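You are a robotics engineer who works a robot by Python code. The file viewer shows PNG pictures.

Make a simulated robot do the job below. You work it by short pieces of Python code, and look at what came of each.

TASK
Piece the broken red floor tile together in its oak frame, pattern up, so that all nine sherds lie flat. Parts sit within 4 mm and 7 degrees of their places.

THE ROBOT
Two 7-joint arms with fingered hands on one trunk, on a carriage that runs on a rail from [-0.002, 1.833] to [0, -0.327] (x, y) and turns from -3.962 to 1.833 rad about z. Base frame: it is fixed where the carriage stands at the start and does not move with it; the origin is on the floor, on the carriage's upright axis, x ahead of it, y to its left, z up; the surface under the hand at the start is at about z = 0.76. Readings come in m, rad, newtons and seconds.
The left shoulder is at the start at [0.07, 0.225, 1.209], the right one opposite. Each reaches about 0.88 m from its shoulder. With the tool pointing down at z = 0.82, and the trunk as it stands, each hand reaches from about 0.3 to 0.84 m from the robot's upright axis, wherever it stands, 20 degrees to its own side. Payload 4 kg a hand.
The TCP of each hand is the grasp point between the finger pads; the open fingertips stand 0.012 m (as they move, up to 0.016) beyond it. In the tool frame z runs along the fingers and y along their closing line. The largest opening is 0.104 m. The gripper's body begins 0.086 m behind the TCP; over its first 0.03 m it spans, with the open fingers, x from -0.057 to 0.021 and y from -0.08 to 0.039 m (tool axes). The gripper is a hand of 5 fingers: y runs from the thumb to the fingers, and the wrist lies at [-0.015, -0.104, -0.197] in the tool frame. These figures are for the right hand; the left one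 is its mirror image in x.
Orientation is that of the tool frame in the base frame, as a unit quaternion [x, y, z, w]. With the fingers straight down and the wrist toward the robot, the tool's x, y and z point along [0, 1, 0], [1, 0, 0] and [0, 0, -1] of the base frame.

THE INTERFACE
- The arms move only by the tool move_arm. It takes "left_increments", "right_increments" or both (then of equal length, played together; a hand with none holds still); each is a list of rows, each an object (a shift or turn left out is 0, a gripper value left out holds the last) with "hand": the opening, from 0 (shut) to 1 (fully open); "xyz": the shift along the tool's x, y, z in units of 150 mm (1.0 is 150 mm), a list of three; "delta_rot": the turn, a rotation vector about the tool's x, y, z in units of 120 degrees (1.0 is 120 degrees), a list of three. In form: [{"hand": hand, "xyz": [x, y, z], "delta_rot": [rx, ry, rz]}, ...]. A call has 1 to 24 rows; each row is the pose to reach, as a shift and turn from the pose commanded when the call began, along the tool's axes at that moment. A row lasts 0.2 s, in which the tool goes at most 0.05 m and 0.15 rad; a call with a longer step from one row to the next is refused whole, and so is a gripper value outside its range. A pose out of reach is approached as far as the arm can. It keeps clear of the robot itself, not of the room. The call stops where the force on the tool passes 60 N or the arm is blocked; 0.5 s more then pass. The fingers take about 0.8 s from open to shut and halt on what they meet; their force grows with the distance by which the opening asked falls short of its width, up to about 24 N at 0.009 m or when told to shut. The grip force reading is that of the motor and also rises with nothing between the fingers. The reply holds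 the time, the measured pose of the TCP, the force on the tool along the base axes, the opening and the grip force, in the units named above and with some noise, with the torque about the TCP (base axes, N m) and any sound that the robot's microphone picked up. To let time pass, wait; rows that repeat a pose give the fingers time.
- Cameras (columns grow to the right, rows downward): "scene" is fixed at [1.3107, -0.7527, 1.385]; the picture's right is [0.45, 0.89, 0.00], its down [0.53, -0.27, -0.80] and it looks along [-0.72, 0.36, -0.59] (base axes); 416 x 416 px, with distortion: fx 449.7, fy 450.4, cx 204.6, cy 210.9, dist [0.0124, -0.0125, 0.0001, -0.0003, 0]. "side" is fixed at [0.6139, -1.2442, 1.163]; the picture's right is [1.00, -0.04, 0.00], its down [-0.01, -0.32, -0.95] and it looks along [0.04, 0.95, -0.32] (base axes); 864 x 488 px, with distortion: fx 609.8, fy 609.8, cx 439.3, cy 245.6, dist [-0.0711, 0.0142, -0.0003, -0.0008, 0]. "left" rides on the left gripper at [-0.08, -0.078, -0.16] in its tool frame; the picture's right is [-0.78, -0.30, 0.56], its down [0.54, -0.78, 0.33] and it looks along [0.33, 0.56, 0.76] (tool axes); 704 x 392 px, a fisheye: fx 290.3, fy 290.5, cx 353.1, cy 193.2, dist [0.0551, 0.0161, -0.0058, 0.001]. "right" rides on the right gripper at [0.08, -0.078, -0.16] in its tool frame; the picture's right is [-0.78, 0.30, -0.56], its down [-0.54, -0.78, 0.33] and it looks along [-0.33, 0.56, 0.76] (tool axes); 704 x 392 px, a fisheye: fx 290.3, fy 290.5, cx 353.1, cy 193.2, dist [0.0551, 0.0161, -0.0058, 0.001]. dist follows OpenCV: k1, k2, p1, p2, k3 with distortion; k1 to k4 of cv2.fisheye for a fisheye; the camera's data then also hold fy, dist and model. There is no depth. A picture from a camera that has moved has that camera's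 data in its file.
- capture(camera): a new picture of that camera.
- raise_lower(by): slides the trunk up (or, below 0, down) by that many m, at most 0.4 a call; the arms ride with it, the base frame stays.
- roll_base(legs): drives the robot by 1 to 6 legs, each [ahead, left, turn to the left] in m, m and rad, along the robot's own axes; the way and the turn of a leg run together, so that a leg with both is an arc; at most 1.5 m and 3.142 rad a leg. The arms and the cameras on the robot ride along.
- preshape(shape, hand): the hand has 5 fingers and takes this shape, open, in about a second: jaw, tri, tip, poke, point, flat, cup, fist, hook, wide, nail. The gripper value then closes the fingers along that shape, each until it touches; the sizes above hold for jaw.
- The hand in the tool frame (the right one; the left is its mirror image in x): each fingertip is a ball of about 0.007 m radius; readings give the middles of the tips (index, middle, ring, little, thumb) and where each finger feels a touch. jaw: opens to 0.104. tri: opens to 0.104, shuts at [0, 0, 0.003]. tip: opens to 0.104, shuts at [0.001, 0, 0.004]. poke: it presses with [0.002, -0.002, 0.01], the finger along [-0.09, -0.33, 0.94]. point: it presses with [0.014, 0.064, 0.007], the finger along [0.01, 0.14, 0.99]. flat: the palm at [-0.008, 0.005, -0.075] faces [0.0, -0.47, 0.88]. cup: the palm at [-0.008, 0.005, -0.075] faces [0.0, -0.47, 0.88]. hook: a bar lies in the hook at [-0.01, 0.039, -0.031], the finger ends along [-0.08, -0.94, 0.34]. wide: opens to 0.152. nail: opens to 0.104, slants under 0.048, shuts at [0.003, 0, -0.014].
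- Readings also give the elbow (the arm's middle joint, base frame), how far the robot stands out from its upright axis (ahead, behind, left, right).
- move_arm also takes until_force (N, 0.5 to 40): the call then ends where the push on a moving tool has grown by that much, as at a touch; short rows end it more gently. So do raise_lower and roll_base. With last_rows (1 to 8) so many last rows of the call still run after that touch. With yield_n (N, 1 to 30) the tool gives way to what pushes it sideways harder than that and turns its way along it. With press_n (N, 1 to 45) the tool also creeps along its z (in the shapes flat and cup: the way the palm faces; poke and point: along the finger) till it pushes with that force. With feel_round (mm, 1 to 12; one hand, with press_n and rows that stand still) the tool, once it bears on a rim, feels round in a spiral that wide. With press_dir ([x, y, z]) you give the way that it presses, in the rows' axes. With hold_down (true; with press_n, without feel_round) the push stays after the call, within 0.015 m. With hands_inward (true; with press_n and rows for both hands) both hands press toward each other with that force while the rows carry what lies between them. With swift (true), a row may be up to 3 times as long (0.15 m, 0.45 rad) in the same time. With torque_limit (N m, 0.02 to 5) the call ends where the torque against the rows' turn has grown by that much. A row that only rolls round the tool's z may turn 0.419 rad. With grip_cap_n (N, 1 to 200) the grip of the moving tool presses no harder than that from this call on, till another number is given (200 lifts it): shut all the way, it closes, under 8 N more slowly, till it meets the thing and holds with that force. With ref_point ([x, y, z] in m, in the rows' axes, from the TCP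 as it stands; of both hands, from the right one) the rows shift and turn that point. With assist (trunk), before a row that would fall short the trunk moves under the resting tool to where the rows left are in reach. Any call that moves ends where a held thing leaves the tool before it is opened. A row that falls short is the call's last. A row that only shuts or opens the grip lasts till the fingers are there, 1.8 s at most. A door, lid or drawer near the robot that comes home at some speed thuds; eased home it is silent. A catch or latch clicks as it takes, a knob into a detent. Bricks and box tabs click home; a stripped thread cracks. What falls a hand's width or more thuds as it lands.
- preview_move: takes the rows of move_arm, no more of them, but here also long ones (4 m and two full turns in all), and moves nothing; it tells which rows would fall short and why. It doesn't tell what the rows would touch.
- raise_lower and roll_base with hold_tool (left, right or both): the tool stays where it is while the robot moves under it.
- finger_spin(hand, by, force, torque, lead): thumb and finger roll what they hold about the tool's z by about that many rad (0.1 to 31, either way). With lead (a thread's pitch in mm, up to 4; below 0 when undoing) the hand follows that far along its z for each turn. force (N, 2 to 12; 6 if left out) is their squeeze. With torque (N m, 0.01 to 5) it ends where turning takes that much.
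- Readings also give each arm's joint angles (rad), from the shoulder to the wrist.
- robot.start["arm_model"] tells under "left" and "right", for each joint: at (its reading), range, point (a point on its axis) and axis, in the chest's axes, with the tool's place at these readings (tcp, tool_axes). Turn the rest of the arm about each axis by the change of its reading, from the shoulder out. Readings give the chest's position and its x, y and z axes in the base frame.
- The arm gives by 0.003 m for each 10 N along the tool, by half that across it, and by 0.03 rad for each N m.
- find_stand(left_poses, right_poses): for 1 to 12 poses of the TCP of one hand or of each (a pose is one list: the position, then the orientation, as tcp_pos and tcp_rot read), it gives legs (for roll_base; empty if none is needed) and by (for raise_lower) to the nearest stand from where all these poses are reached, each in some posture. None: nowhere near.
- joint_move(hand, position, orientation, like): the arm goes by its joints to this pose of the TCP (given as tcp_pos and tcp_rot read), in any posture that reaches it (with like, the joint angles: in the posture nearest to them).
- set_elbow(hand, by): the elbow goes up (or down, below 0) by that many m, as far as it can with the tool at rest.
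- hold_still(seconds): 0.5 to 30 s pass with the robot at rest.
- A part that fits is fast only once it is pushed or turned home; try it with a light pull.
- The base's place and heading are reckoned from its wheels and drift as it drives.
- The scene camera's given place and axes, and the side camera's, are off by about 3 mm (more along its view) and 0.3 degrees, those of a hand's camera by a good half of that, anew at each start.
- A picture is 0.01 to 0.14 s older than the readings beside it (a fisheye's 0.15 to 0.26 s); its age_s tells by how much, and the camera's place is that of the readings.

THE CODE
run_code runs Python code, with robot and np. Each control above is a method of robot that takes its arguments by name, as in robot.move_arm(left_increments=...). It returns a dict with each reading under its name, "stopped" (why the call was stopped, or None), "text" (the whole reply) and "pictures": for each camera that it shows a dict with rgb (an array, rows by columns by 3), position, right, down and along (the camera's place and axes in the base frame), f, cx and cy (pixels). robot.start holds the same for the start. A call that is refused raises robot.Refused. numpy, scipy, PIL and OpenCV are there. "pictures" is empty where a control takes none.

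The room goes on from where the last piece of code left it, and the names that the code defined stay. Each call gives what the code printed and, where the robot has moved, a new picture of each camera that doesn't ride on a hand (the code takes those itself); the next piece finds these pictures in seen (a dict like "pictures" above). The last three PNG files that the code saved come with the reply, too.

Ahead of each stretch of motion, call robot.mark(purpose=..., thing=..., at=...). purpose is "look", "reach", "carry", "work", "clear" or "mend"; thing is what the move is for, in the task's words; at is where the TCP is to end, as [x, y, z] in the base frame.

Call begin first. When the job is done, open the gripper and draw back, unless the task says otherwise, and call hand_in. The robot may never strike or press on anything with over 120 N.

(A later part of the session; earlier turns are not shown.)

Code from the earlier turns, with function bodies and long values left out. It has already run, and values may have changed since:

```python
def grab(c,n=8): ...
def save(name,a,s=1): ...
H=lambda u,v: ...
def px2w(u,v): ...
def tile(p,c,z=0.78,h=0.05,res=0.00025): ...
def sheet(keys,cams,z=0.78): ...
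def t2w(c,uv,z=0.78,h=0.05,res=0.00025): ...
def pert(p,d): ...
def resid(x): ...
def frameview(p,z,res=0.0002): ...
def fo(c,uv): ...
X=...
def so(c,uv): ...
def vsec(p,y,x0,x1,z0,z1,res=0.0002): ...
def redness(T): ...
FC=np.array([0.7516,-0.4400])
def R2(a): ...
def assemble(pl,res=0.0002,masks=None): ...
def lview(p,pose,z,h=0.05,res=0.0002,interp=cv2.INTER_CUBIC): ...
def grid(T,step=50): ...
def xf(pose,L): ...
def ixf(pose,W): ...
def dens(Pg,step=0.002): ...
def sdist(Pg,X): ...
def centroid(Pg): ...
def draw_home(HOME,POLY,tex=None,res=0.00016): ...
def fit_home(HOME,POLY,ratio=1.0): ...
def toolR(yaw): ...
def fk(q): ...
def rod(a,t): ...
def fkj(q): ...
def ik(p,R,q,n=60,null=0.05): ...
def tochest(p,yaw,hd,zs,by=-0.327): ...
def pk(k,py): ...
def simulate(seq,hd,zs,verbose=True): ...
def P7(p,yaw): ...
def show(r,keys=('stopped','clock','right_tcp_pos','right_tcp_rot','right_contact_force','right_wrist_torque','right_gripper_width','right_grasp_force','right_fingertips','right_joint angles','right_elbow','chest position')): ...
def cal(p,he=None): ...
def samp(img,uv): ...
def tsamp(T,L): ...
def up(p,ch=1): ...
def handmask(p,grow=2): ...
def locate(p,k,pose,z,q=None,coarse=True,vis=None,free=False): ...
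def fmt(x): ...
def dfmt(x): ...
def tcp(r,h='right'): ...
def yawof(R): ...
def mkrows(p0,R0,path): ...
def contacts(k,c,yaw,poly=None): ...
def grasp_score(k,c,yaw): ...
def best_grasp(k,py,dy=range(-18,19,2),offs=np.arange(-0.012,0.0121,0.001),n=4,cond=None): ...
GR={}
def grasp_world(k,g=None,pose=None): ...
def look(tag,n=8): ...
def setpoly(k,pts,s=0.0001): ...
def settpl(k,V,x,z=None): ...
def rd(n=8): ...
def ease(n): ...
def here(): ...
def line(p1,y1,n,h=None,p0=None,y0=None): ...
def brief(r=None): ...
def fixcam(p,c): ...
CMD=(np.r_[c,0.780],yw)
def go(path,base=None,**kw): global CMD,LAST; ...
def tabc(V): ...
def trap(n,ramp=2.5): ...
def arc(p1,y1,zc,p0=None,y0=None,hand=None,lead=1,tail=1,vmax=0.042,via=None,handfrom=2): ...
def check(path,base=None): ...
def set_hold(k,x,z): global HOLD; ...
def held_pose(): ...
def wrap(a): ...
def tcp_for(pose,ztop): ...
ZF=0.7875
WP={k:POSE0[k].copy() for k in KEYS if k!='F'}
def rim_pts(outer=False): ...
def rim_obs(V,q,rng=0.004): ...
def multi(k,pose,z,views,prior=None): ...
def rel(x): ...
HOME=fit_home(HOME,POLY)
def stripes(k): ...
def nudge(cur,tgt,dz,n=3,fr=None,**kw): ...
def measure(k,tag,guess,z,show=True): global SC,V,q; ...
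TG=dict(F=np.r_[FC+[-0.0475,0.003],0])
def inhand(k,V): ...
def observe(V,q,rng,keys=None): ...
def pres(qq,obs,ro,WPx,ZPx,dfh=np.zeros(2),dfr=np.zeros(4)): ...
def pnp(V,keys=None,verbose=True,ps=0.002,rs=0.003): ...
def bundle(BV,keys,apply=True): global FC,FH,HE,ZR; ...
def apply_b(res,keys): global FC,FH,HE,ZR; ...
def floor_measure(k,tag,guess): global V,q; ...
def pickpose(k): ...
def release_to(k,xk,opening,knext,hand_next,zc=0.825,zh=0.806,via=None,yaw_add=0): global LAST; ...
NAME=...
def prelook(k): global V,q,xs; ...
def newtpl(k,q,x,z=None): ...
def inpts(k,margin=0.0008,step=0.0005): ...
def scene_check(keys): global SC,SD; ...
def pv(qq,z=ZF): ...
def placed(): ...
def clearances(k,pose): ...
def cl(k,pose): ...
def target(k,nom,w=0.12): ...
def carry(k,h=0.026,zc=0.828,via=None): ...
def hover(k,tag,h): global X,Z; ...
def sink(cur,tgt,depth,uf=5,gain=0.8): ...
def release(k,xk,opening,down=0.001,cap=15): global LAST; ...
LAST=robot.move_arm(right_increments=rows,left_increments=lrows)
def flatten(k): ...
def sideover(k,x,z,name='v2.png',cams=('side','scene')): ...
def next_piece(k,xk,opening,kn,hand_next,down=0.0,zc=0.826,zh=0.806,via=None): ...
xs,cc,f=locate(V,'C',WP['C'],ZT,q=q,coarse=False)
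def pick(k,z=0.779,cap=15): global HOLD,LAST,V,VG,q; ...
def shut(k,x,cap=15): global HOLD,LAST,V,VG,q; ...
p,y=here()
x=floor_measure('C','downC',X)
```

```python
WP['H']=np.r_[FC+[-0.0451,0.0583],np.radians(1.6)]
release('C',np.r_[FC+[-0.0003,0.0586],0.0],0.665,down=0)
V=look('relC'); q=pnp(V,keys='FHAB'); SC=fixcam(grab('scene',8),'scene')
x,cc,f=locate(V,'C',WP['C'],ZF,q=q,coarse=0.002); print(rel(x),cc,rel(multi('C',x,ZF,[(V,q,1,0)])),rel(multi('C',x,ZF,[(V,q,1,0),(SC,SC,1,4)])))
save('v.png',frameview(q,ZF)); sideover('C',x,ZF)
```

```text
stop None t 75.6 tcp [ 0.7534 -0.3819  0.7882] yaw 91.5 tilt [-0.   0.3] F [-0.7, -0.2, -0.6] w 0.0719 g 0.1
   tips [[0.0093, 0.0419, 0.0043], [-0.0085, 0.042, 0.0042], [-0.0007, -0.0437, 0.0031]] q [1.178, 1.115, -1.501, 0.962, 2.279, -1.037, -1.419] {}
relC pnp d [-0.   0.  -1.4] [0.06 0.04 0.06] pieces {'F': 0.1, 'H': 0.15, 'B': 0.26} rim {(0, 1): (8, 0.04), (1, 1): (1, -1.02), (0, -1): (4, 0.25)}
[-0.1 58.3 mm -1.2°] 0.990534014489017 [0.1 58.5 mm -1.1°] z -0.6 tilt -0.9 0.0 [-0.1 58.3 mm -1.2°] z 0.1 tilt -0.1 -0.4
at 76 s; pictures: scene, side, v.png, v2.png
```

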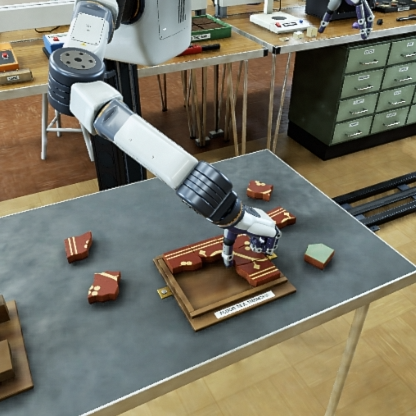

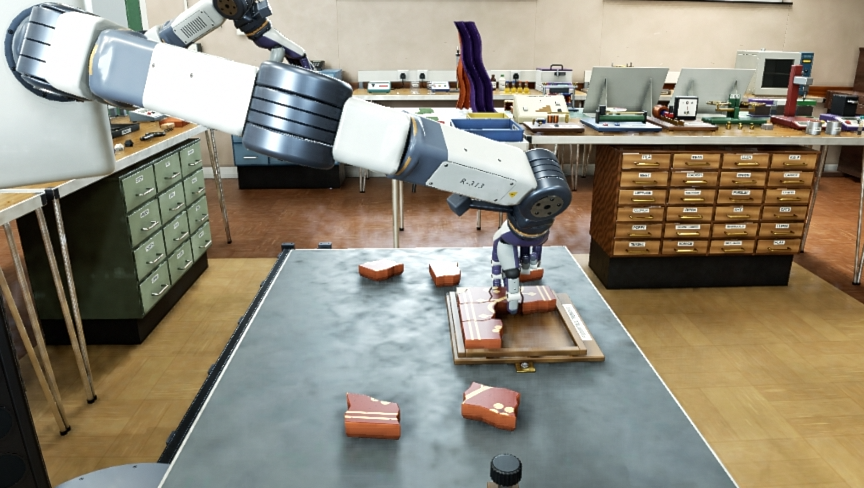

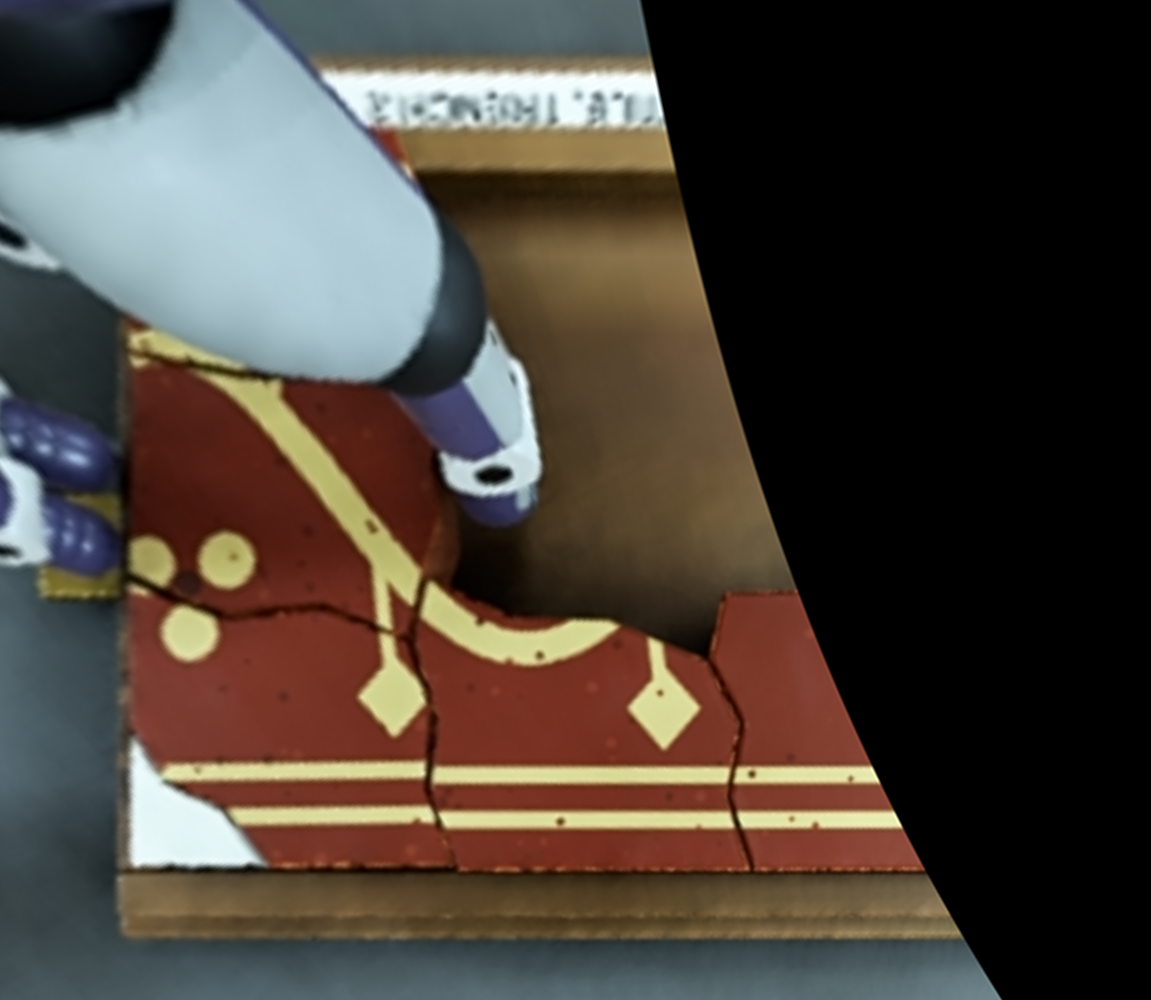

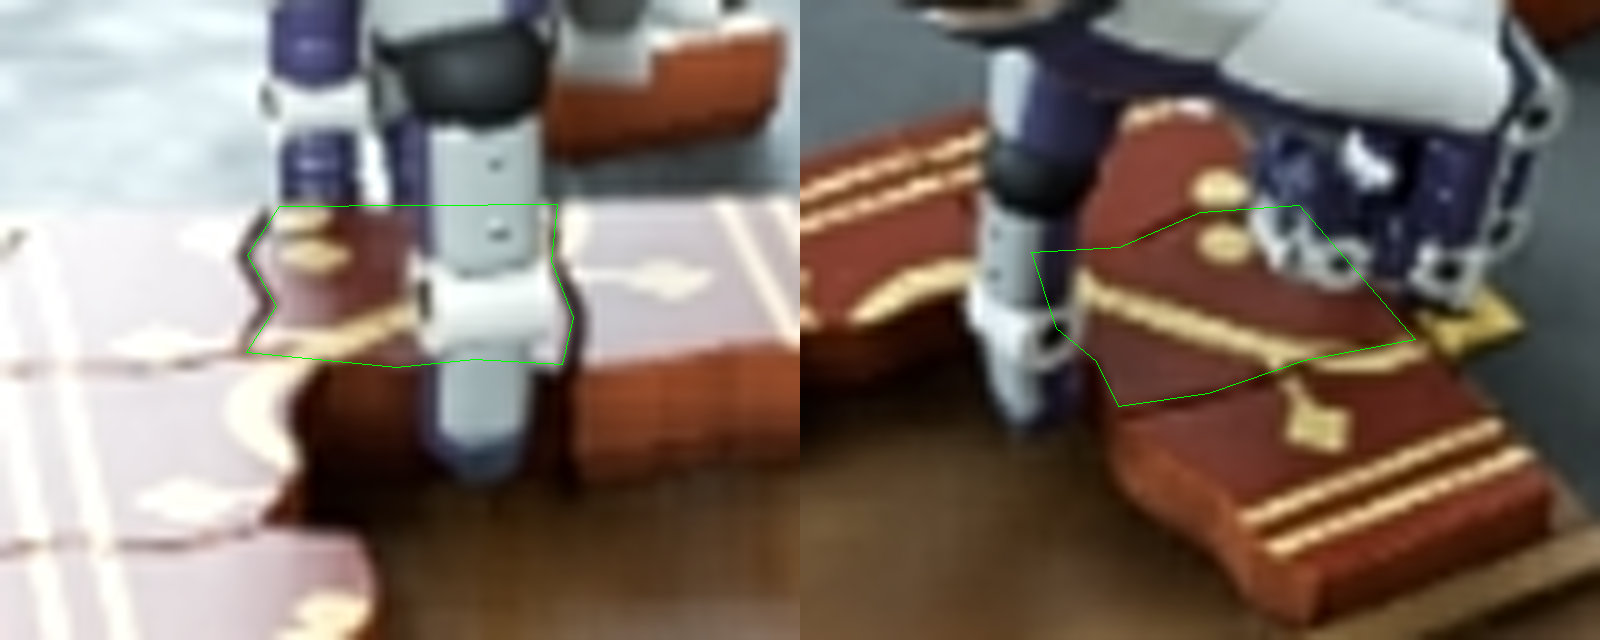

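```python
WP['C']=np.r_[FC+[-0.0001,0.0583],np.radians(-1.2)]
HOME['D']=np.array([0.0013,-0.0611,np.radians(-2.27)])
GR['D']=best_grasp('D',90,n=5)
def travel(kn,hand_next,zc=0.826,zh=0.806,via=None):
    p,y=here(); c,yw=pickpose(kn)
    path=arc(np.r_[c,zh],yw,zc,hand=hand_next,handfrom=3,via=via,lead=2)
    if not check(path+[(np.r_[c,0.779],yw,None)][:24-len(path)]): return False
    robot.mark(purpose='reach',thing=NAME[kn],at=[float(c[0]),float(c[1]),0.779])
    go(path); brief(); return True
if travel('D',0.70):
    prelook('D'); scene_check('FHAEC')
```

```text
D score 2.16 yaw 90 off -4mm width 55.5 dy -0.4 normals [17, -16, 0]
D score 2.20 yaw 88 off -4mm width 55.6 dy -0.2 normals [19, -14, -2]
D score 2.30 yaw 92 off -4mm width 55.6 dy -0.5 normals [15, -18, 2]
D score 2.36 yaw 88 off -3mm width 55.6 dy -0.8 normals [19, -14, -2]
D score 2.44 yaw 90 off -3mm width 55.5 dy -1.0 normals [17, -16, 0]
13 rows, max step 0.039 m 0.118 rad; every row is in reach
stop None t 78.5 tcp [ 0.5514 -0.2245  0.8029] yaw 47.1 tilt [ 0.4 -0. ] F [0.3, 0.3, 0.7] w 0.0751 g 0.1
   tips [[0.0085, 0.0431, 0.0047], [-0.0076, 0.0427, 0.0039], [0.0004, -0.044, 0.0035]] q [1.236, 1.154, -1.674, 2.084, 0.648, -0.899, 1.091] {}
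preD pnp d [-0.9  1.4  2.3] [-0.08 -0.06  0.15] pieces {'D': 0.1} rim {(0, -1): (4, 0.07)}
D [0.5501 -0.2225 -45.4°] [0.09 -0.01 mm -0.15°] 0.986 0.99
scene F [-47.7 3.4 mm -0.2°] vs map [-0.01 0.33 mm 0.03°] 0.96 0.97
scene H [-45.4 58.6 mm 1.7°] vs map [-0.27 0.30 mm 0.05°] 0.96 0.96
scene A [-47.6 -58.7 mm 0.5°] vs map [-0.13 0.31 mm -0.11°] 0.96 0.98
scene E [49.8 59.2 mm 0.2°] vs map [0.25 0.27 mm 0.26°] 0.98 1.0
scene C [0.1 58.5 mm -1.6°] vs map [0.18 0.23 mm -0.40°] 0.98 1.0
at 78 s; pictures: scene, side, v.png, v2.png, right.png
```

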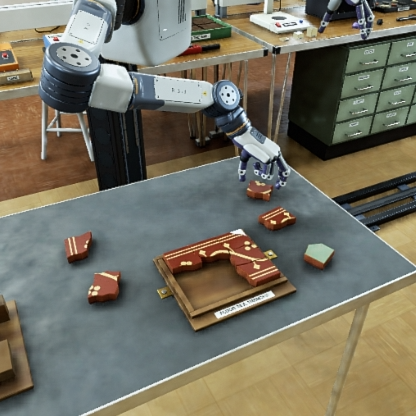

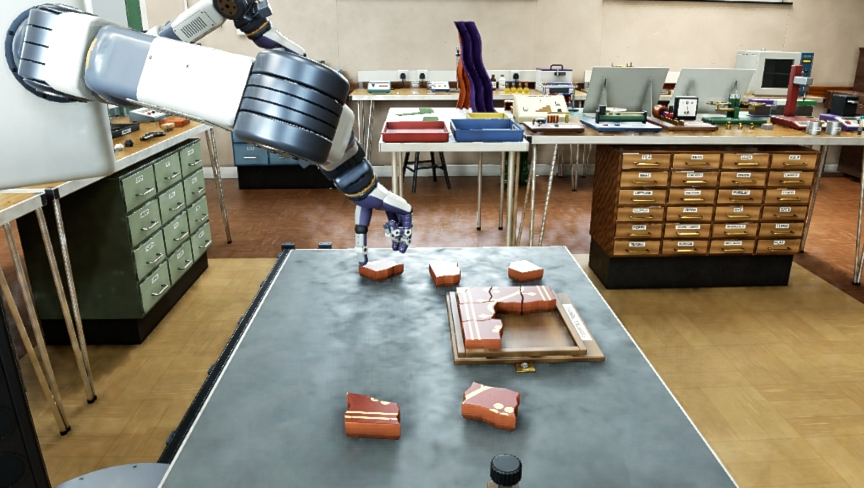

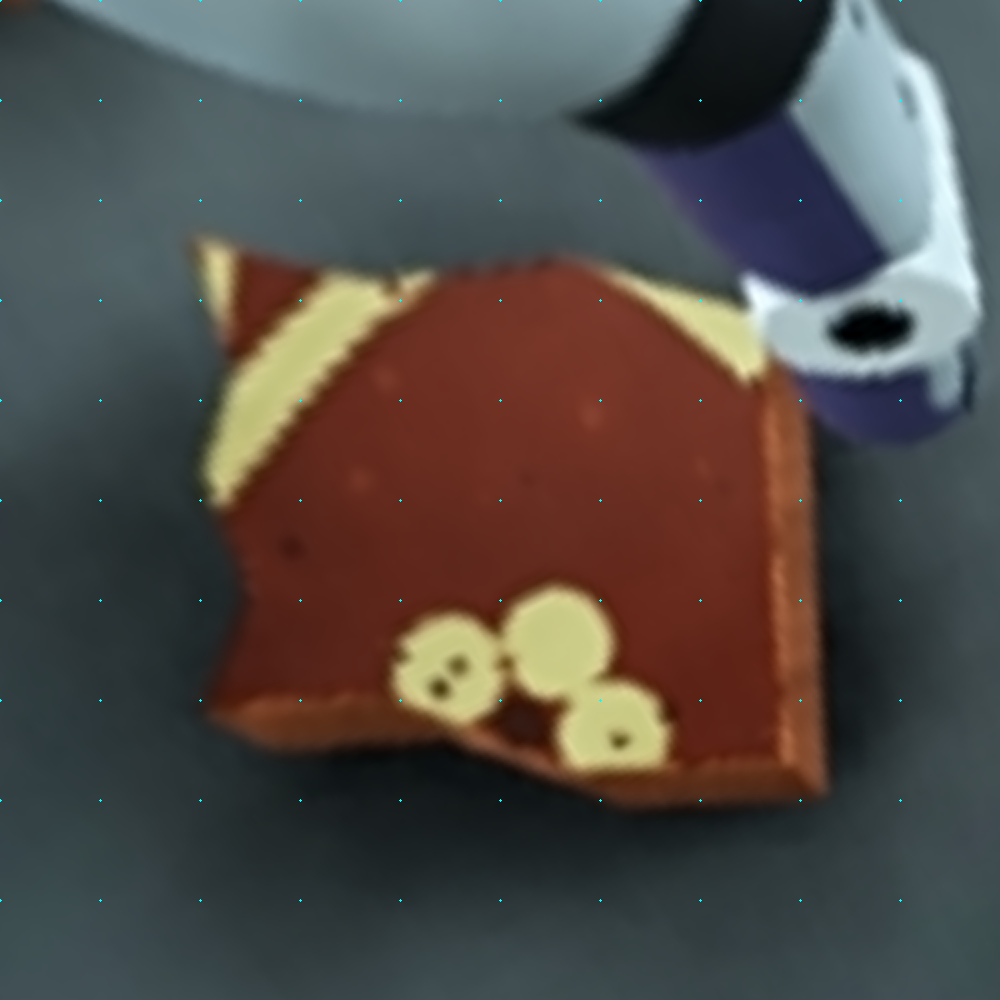

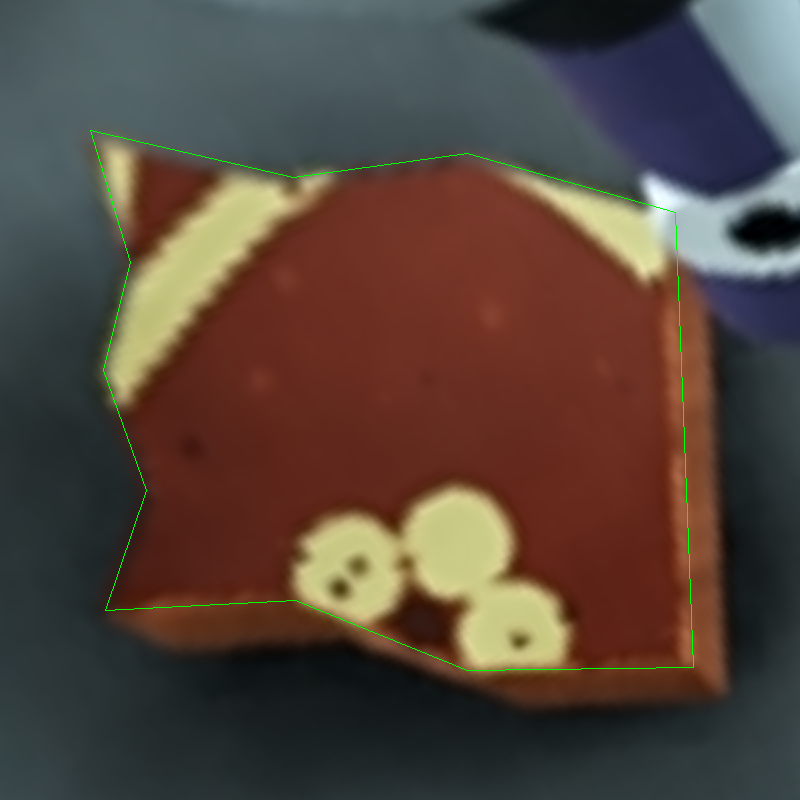

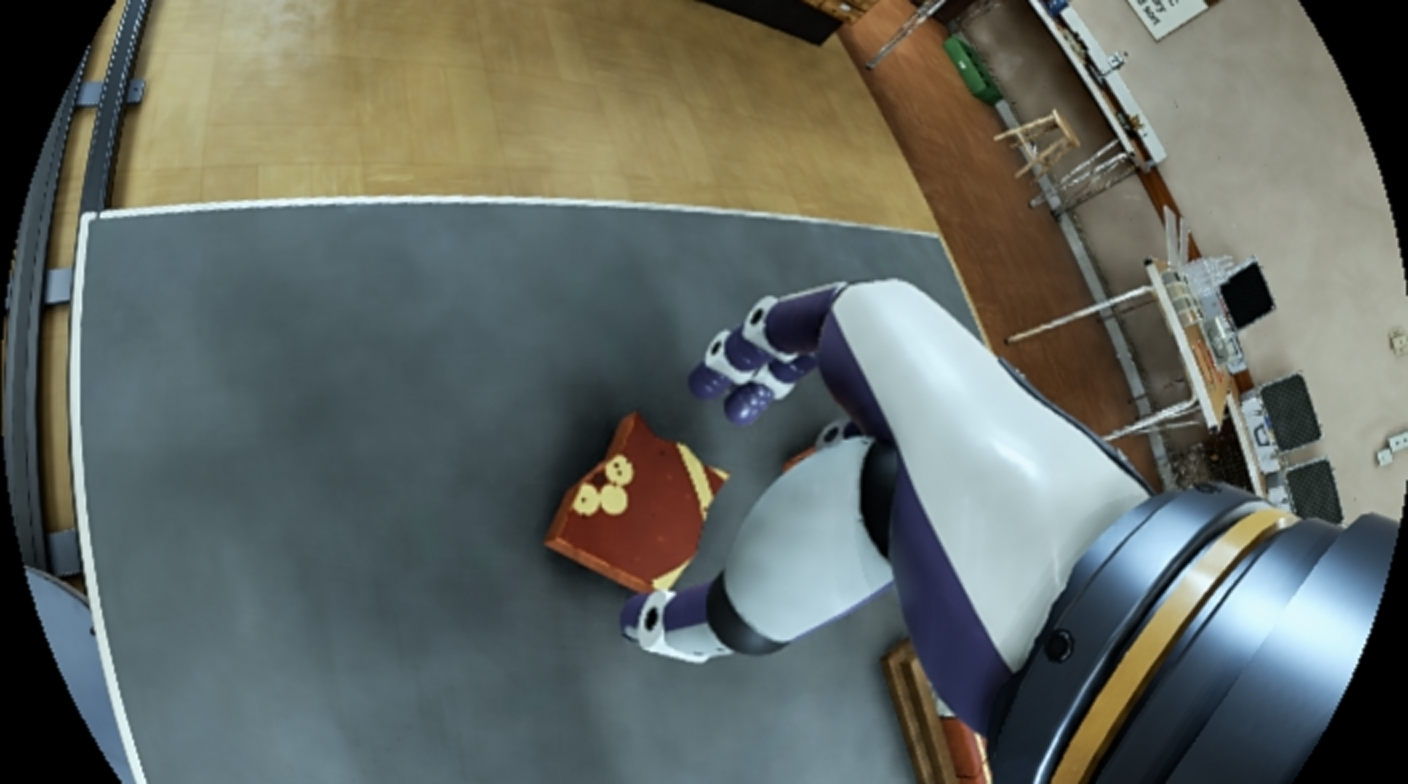

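```python
WP['D']=xs; WP['H']=np.r_[FC+[-0.0453,0.0583],np.radians(1.6)]; WP['E']=np.r_[FC+[0.0498,0.0589],np.radians(0.1)]; WP['C']=np.r_[FC+[0.0,0.0582],np.radians(-1.4)]
TG['D']=HOME['D']+np.r_[FC,0]+[-0.0002,0,0]; print(cl('D',TG['D']))
if pick('D',z=0.7797):
    if carry('D',h=0.025): hover('D','hovD',0.025); sideover('D',X,Z)
```

```text
{'A': 0.9, 'right': 1.4}
offset [-0.7  1.4  2.4]
stop None t 79.5 tcp [ 0.5536 -0.229   0.7783] yaw 47.1 tilt [ 0.3 -0.1] F [0.2, 0.2, 0.6] w 0.0751 g 0.1
   tips [[0.0085, 0.0431, 0.0047], [-0.0076, 0.0427, 0.0039], [0.0004, -0.044, 0.0035]] q [1.178, 1.138, -1.681, 2.046, 0.583, -0.859, 1.119] {}
seen [0.08 -1.15 mm 0.11°] 0.974 0.98 cz by size 160.2 by reading 159.0
stop None t 81.5 tcp [ 0.5534 -0.2288  0.7784] yaw 47.1 tilt [ 0.3 -0.1] F [0.4, -0.5, 0.5] w 0.0478 g 14.7
   tips [[0.0088, 0.0282, 0.0035], [-0.0089, 0.0275, 0.0024], [-0.0006, -0.0356, 0.0025]] q [1.178, 1.138, -1.681, 2.047, 0.581, -0.859, 1.119] {'right_touch': [[0.0081, 0.0246, 0.0036], [-0.0079, 0.0236, 0.0028], None, None, [0.0008, -0.0307, 0.0028]]}
gripD pnp d [ 1.  -0.   1.4] [-0.03 -0.04  0.02] pieces {} rim {(0, -1): (2, 0.25)}
gripped [-1.59 -2.88 mm -0.82°] 0.965 0.96 cz pnp/size/reading [160.4 158.9 159.1] tilt -1.0 0.4
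13 rows, max step 0.039 m 0.089 rad; every row is in reach
stop None t 84.6 tcp [ 0.7572 -0.4996  0.811 ] yaw 91.0 tilt [-0.2 -0.1] F [-1.0, 0.2, -0.7] w 0.0472 g 15.5
   tips [[0.0085, 0.0287, 0.0042], [-0.0092, 0.0286, 0.0038], [-0.0006, -0.0356, 0.0025]] q [1.223, 1.255, -1.592, 0.85, 2.414, -1.194, -1.625] {'right_touch': [[0.0082, 0.024, 0.0047], [-0.008, 0.0226, 0.0029], None, None, [0.0, -0.0305, 0.0029]]}
hovD pnp d [-0.3 -0.1 -0.2] [ 0.03  0.02 -0.01] pieces {'F': 0.28, 'H': 0.13, 'A': 0.29, 'C': 0.12} rim {(0, 1): (4, 0.19), (0, -1): (12, 0.71), (1, -1): (14, -0.21)}
rigid [1.6 -62.0 mm -2.8°] z 25.0 tilt 0.0 0.0 0.959 0.96 (expected z 25.0)
hand only [1.8 -61.7 mm -2.1°] z 24.5 tilt -1.5 -0.0
hand+scene [1.8 -61.6 mm -2.2°] z 24.5 tilt -0.6 -0.8
   F [-47.4 2.8 mm -0.1°] vs map [0.26 -0.29 mm 0.13°] 0.99 1.0
   H [-45.2 58.1 mm 1.7°] vs map [0.15 -0.15 mm 0.08°] 0.97 0.95
   A [-47.3 -59.2 mm 0.7°] vs map [0.23 -0.23 mm 0.05°] 0.98 1.0
   C [0.1 58.1 mm -1.0°] vs map [0.09 -0.11 mm 0.37°] 0.98 0.88
to go [-0.48 0.93 mm 0.53°] {'A': 1.5, 'right': 0.3}
at 85 s; pictures: scene, side, right.png, v.png, v2.png
```

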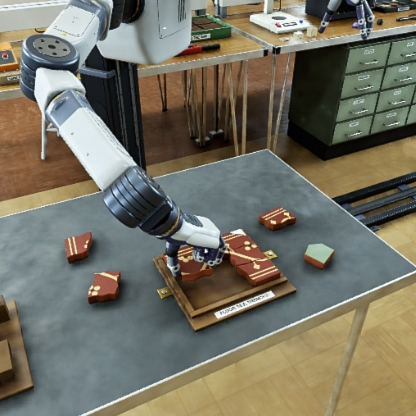

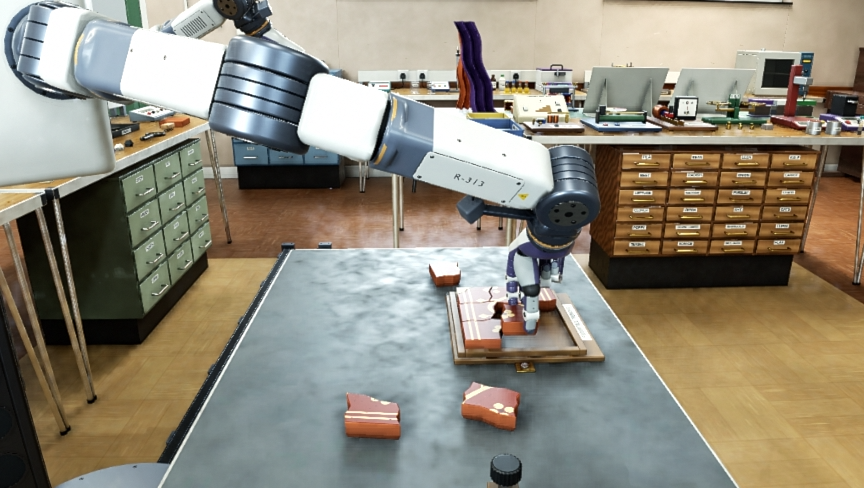

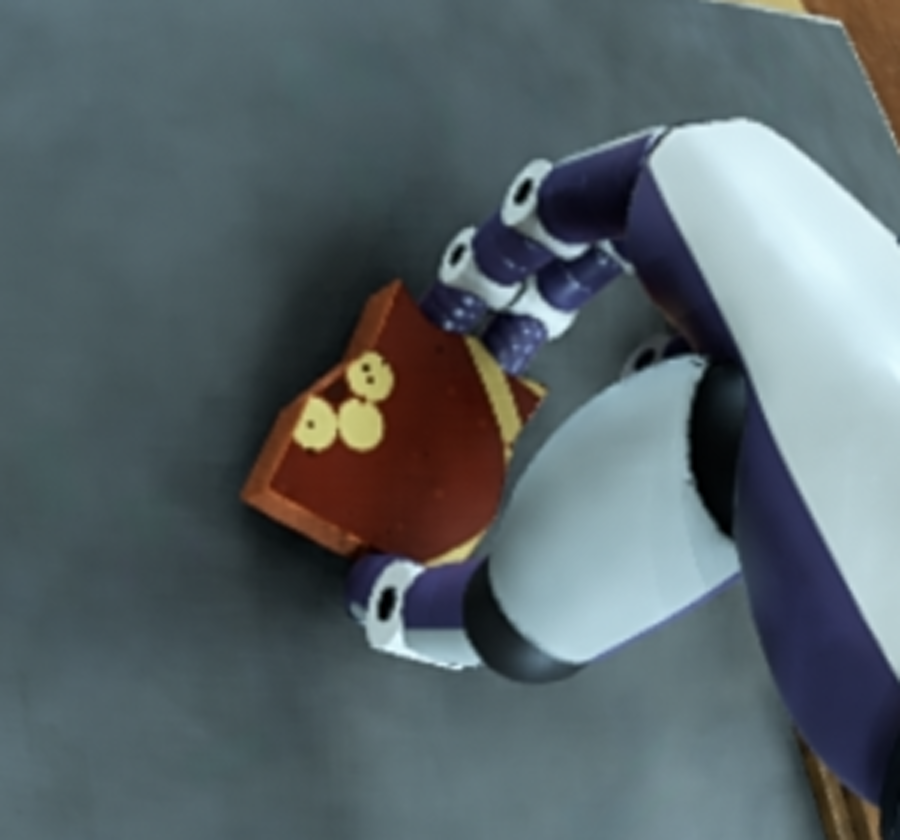

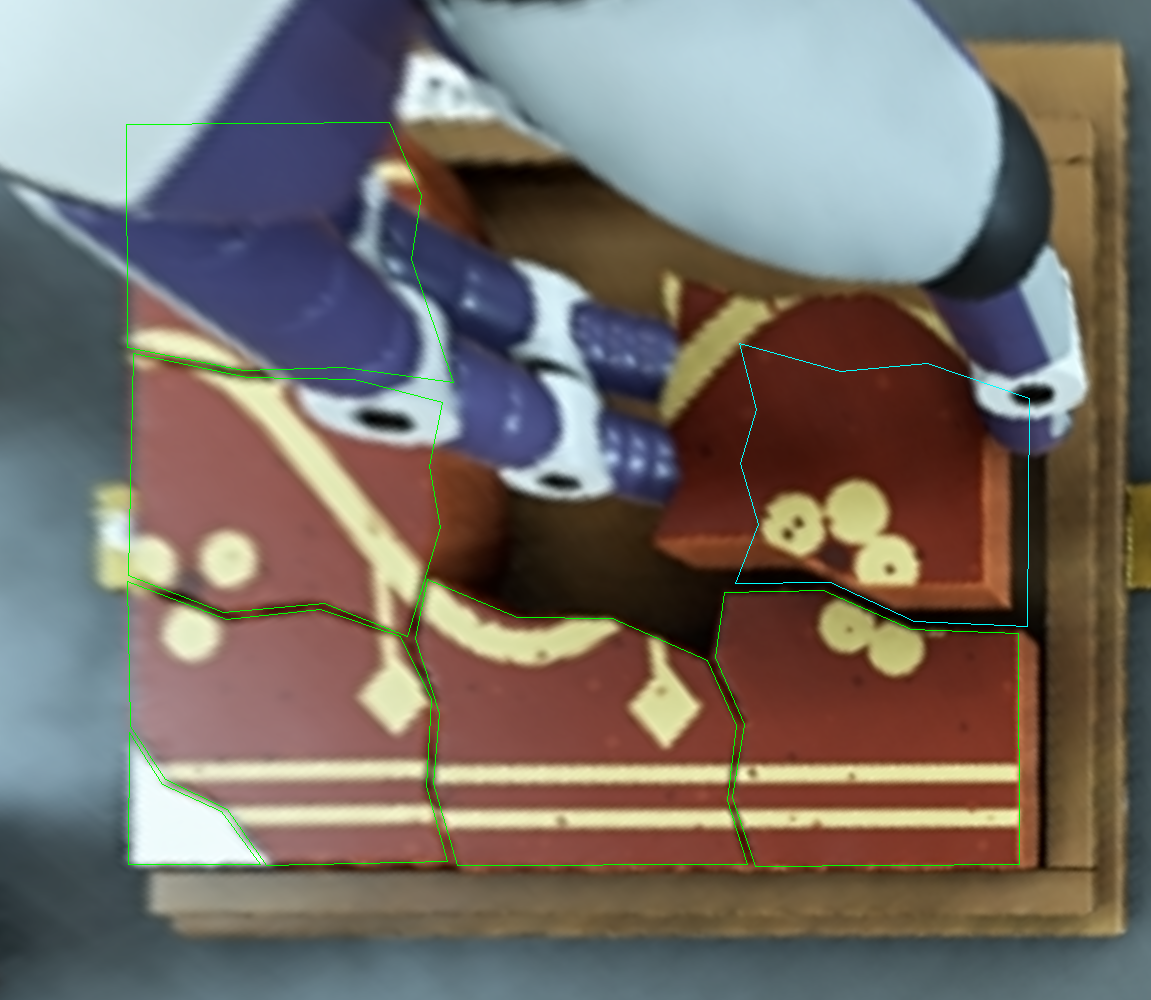

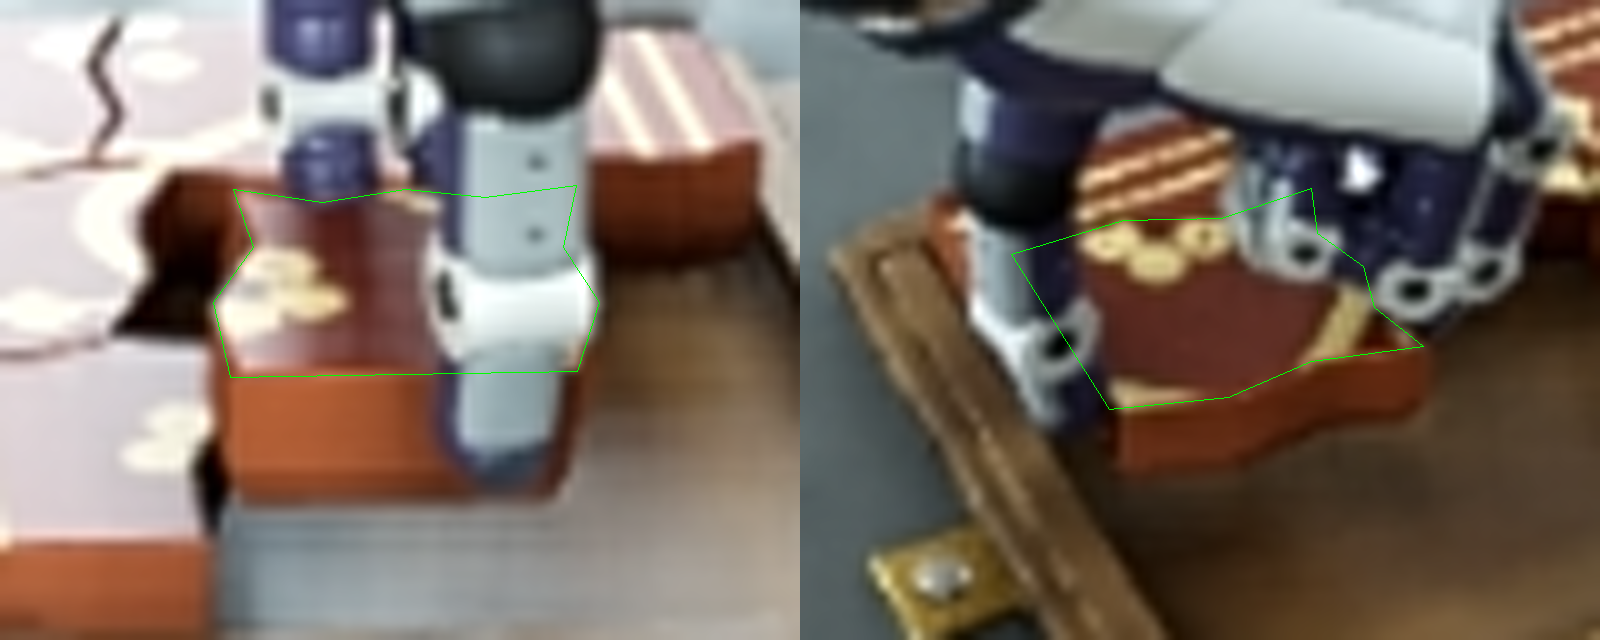

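```python
sink(np.r_[FC+[0.0016,-0.0616],np.radians(-2.4)],np.r_[FC+[0.0012,-0.0609],np.radians(-2.3)],0.0245,uf=6,gain=1.0)
hover('D','downD',0); x=floor_measure('D','downD',X); print(cl('D',x))
```

```text
stop None t 86.3 tcp [ 0.7564 -0.497   0.788 ] yaw 91.0 tilt [-0.1 -0.1] F [0.5, -0.6, -0.4] w 0.0465 g 15.2
   tips [[0.0085, 0.0287, 0.0042], [-0.0092, 0.0286, 0.0038], [-0.0006, -0.0356, 0.0025]] q [1.162, 1.222, -1.578, 0.81, 2.445, -1.169, -1.667] {'right_touch': [[0.0083, 0.0233, 0.0044], [-0.0079, 0.023, 0.0041], None, None, [0.0002, -0.0318, 0.0038]]}
   sank 23.0 [0.0, -0.02, 0.02]
downD pnp d [-0.4  1.8 -1.5] [ 0.01 -0.06  0.03] pieces {'F': 0.26, 'H': 0.15, 'A': 0.21, 'C': 0.13} rim {(0, -1): (11, 0.7), (1, -1): (12, -0.21)}
rigid [0.5 -60.1 mm -2.8°] z 1.5 tilt 0.0 0.0 0.961 0.96 (expected z 0.0)
hand only [0.8 -59.8 mm -2.2°] z 1.0 tilt -1.2 -0.0
hand+scene [0.8 -59.7 mm -2.4°] z 0.9 tilt -0.5 -0.6
   F [-47.5 3.0 mm -0.2°] vs map [0.25 -0.13 mm 0.08°] 0.98 1.0
   H [-45.1 58.3 mm 1.7°] vs map [0.18 -0.02 mm 0.08°] 0.96 0.91
   A [-47.4 -59.2 mm 0.6°] vs map [0.14 -0.17 mm 0.01°] 0.99 1.0
   C [0.2 58.2 mm -1.2°] vs map [0.15 -0.04 mm 0.19°] 0.97 0.9
to go [0.57 -0.95 mm 0.57°] {'A': -0.1, 'right': 2.2}
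downD pnp d [-0.4  1.8 -1.6] [ 0.02 -0.07  0.03] pieces {'F': 0.28, 'H': 0.17, 'A': 0.23, 'C': 0.15} rim {(0, -1): (12, 0.7), (1, -1): (12, -0.22)}
D at floor height [1.2 -59.4 mm -2.7°] 0.964 0.96 | free [0.8 -59.7 mm -2.2°] z 0.8 tilt -1.1 -0.0
{'A': 0.2, 'right': 3.0}
at 86 s; pictures: scene, side, v.png
```

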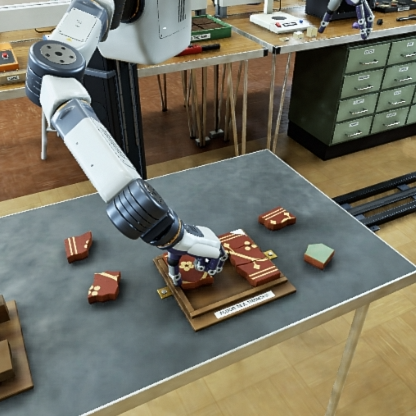

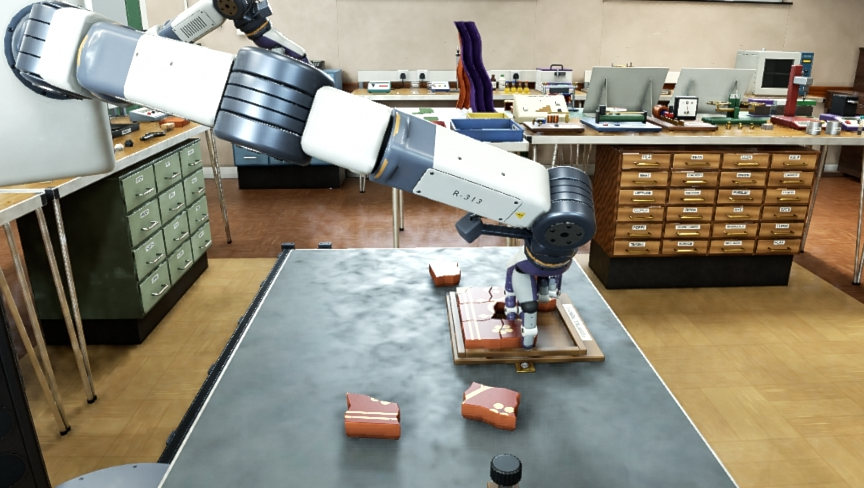

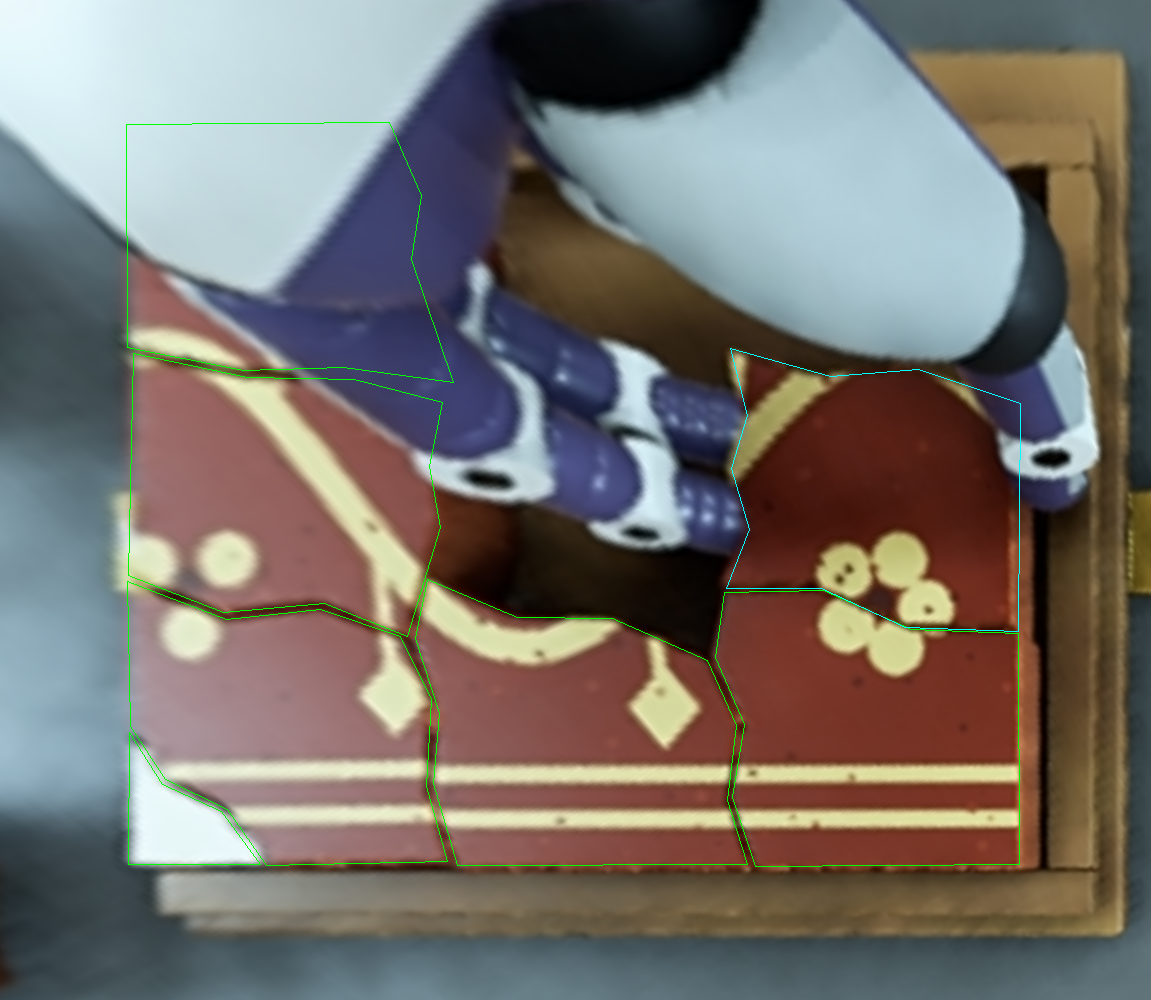

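```python
nudge(np.r_[FC+[0.0007,-0.0597],np.radians(-2.4)],np.r_[FC+[0.0009,-0.0620],np.radians(-2.3)],-0.0008,n=2); brief()
x=floor_measure('D','slideD',x); print(cl('D',x))
```

```text
stop None t 87.1 tcp [ 0.7563 -0.4982  0.7874] yaw 91.0 tilt [-0.1 -0.2] F [0.1, 1.7, 2.4] w 0.0464 g 14.9
   tips [[0.0085, 0.0287, 0.0042], [-0.0092, 0.0286, 0.0038], [-0.0006, -0.0356, 0.0025]] q [1.161, 1.22, -1.576, 0.801, 2.445, -1.175, -1.672] {'right_touch': [[0.0073, 0.0245, 0.0046], [-0.0079, 0.0228, 0.0038], None, None, [0.0007, -0.0335, 0.0053]]}
slideD pnp d [0.9 0.7 0.2] [ 0.02 -0.07  0.01] pieces {'F': 0.25, 'H': 0.13, 'A': 0.2, 'C': 0.11} rim {(0, -1): (11, 0.6), (1, -1): (12, -0.19)}
D at floor height [1.4 -59.9 mm -3.1°] 0.96 0.96 | free [1.1 -60.2 mm -2.6°] z 0.6 tilt -1.3 0.0
{'A': 0.5, 'right': 2.3}
at 87 s; pictures: scene, side
```

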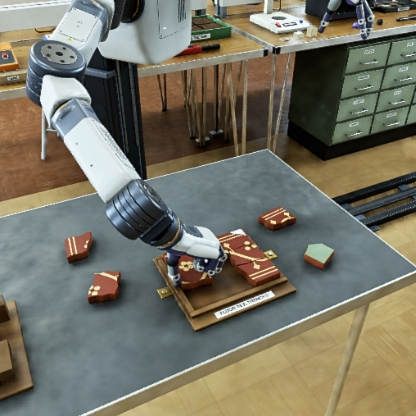

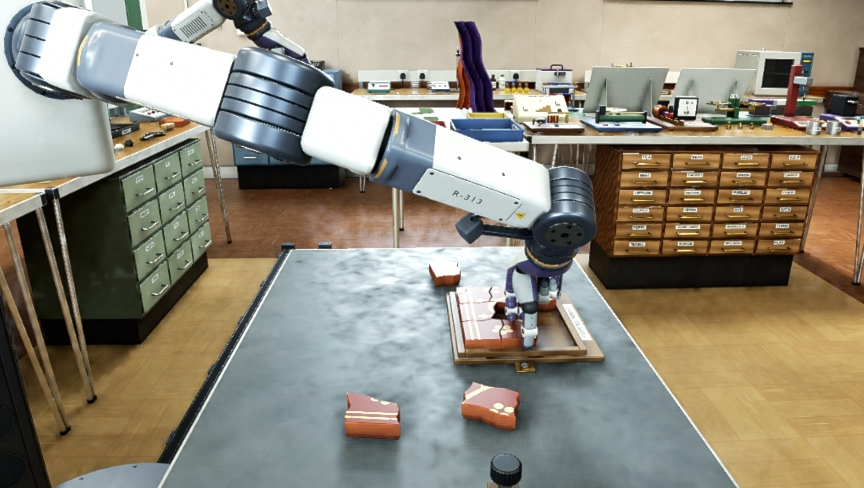

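```python
p,y=here(); go([(p+[0,-0.0005,0.001],y,None),(p+[-0.0002,-0.0016,0.001],y+0.005,None)]); brief()
x=floor_measure('D','slideD',x); print(cl('D',x))
```

```text
stop None t 87.7 tcp [ 0.7558 -0.5004  0.7889] yaw 91.6 tilt [0.1 0.1] F [1.3, 1.0, -0.2] w 0.0464 g 15.2
   tips [[0.0092, 0.0291, 0.0038], [-0.0092, 0.0286, 0.0038], [-0.0006, -0.0356, 0.0025]] q [1.155, 1.227, -1.573, 0.805, 2.449, -1.176, -1.684] {'right_touch': [[0.0078, 0.0243, 0.004], [-0.0088, 0.0228, 0.0042], None, None, [0.0014, -0.0319, 0.0038]]}
slideD pnp d [ 0.9  3.1 -0.7] [-0.   -0.03 -0.38] pieces {'F': 0.3, 'H': 0.12, 'A': 0.32, 'C': 0.19} rim {(1, 1): (1, 0.01), (0, -1): (13, 0.5), (1, -1): (8, -0.38)}
D at floor height [0.8 -61.7 mm -3.0°] 0.96 0.96 | free [0.8 -61.7 mm -2.5°] z -0.0 tilt -1.2 0.1
{'A': 0.7, 'right': 0.5}
at 88 s; pictures: scene, side
```

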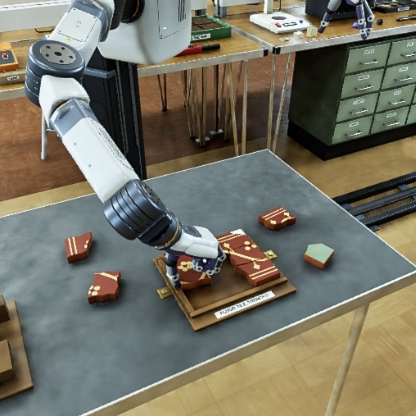

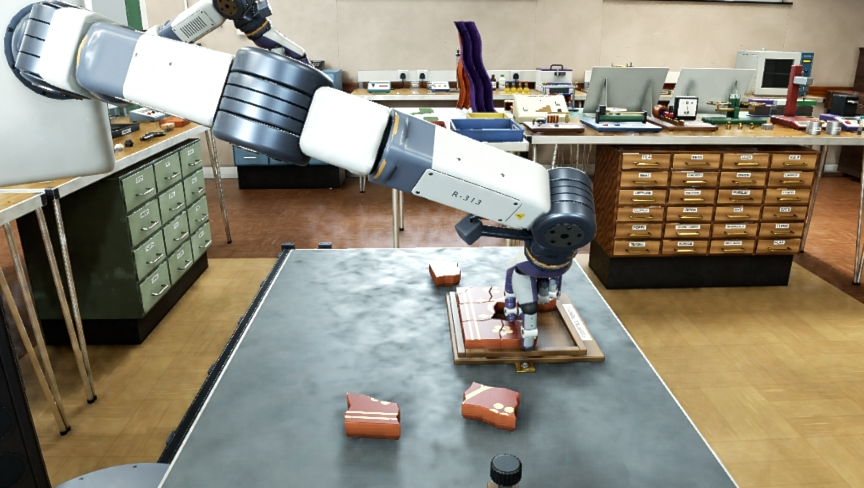

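```python
a,b,d=stripes('B'); print(np.degrees(a),b,d)
HOME['B']=np.array([0.0524,-0.0600,a])
GR['B']=best_grasp('B',-90,n=3)
c,yw=pickpose('B'); print(c,np.degrees(yw))
# preview the whole of B's trip before starting it
p,y=here(); pb=xf(HOME['B']+np.r_[FC,0],GR['B'][3]); yb=GR['B'][4]+HOME['B'][2]
test=[(np.r_[p[:2],0.826],y,None),(np.r_[c,0.826],yw,None),(np.r_[c,0.779],yw,None),(np.r_[c,0.826],yw,None),(np.r_[(c+pb)/2,0.826],(yw+yb)/2,None),(np.r_[pb,0.826],yb,None),(np.r_[pb,0.787],yb,None)]
if check(test):
    release('D',np.r_[FC+[0.0008,-0.0617],np.radians(-2.7)],0.66,down=0)
    if travel('B',0.76):
        prelook('B'); scene_check('FHAECD')
```

```text
-0.391020672952782 0.007097172827280491 -0.008904865970358503
B score 0.63 yaw -92 off 0mm width 62.8 dy -0.5 normals [2, 2, 8]
B score 0.67 yaw -90 off 0mm width 63.0 dy 0.1 normals [0, 0, 10]
B score 0.67 yaw -92 off -1mm width 62.9 dy -0.5 normals [2, 2, 8]
[ 0.66495642 -0.24942411] 97.57001172730457
7 rows, max step 0.267 m 1.654 rad; right hand would fall short: row 6, 7 (row 6: the arm is stretched; short by 0.077 m and 2.478 rad; another posture of the arm reaches the last pose; with assist the robot looks for a place from which the rows are in reach)
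at 88 s; pictures: scene, side
```

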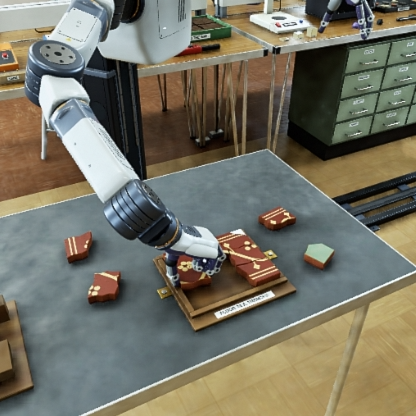

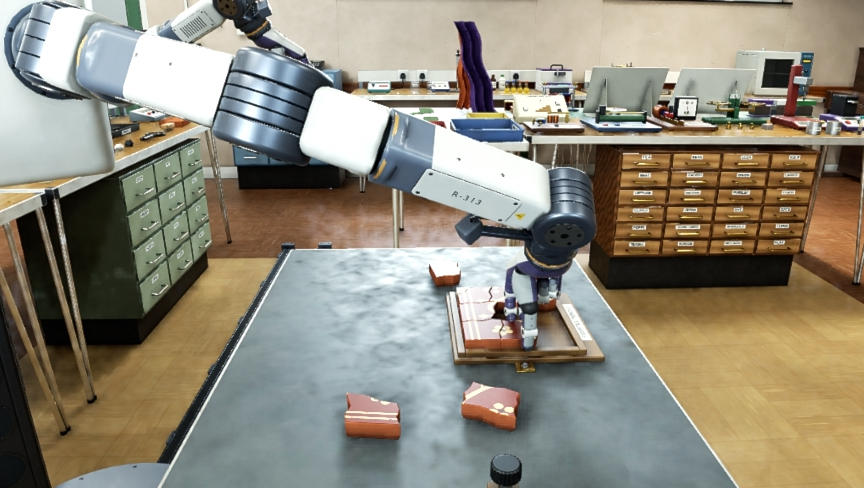

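```python
def yrows(p0,y0,path):
    R0=toolR(y0); rows=[]
    for p,y,h in path:
        row={'xyz':[float(v) for v in R0.T@(np.array(p)-p0)/0.15],'delta_rot':[0.0,0.0,float(-(y-y0)/np.radians(120))]}
        if h is not None: row['hand']=float(h)
        rows.append(row)
    return rows
def go(path,base=None,**kw):
    global LAST,CMD
    p0,y0=base or here()
    LAST=robot.move_arm(right_increments=yrows(p0,y0,path),**kw); CMD=(np.array(path[-1][0]),path[-1][1]); return LAST
def check(path,base=None):
    p0,y0=base or here(); rows=yrows(p0,y0,path)
    P=np.array([p0]+[t[0] for t in path]); Y=np.array([y0]+[t[1] for t in path])
    t=robot.preview_move(right_increments=rows)['text'].split('\n')[0]
    print(len(rows),'rows, max step %.3f m %.3f rad;'%(np.linalg.norm(np.diff(P,axis=0),axis=1).max(),np.abs(np.diff(Y)).max()),t)
    return 'fall short' not in t
print(np.degrees([y,yw,yb]))
check(test)
```

```text
[ 91.60417703  97.57001173 -92.        ]
7 rows, max step 0.267 m 1.654 rad; every row is in reach
at 88 s; pictures: scene, side
```

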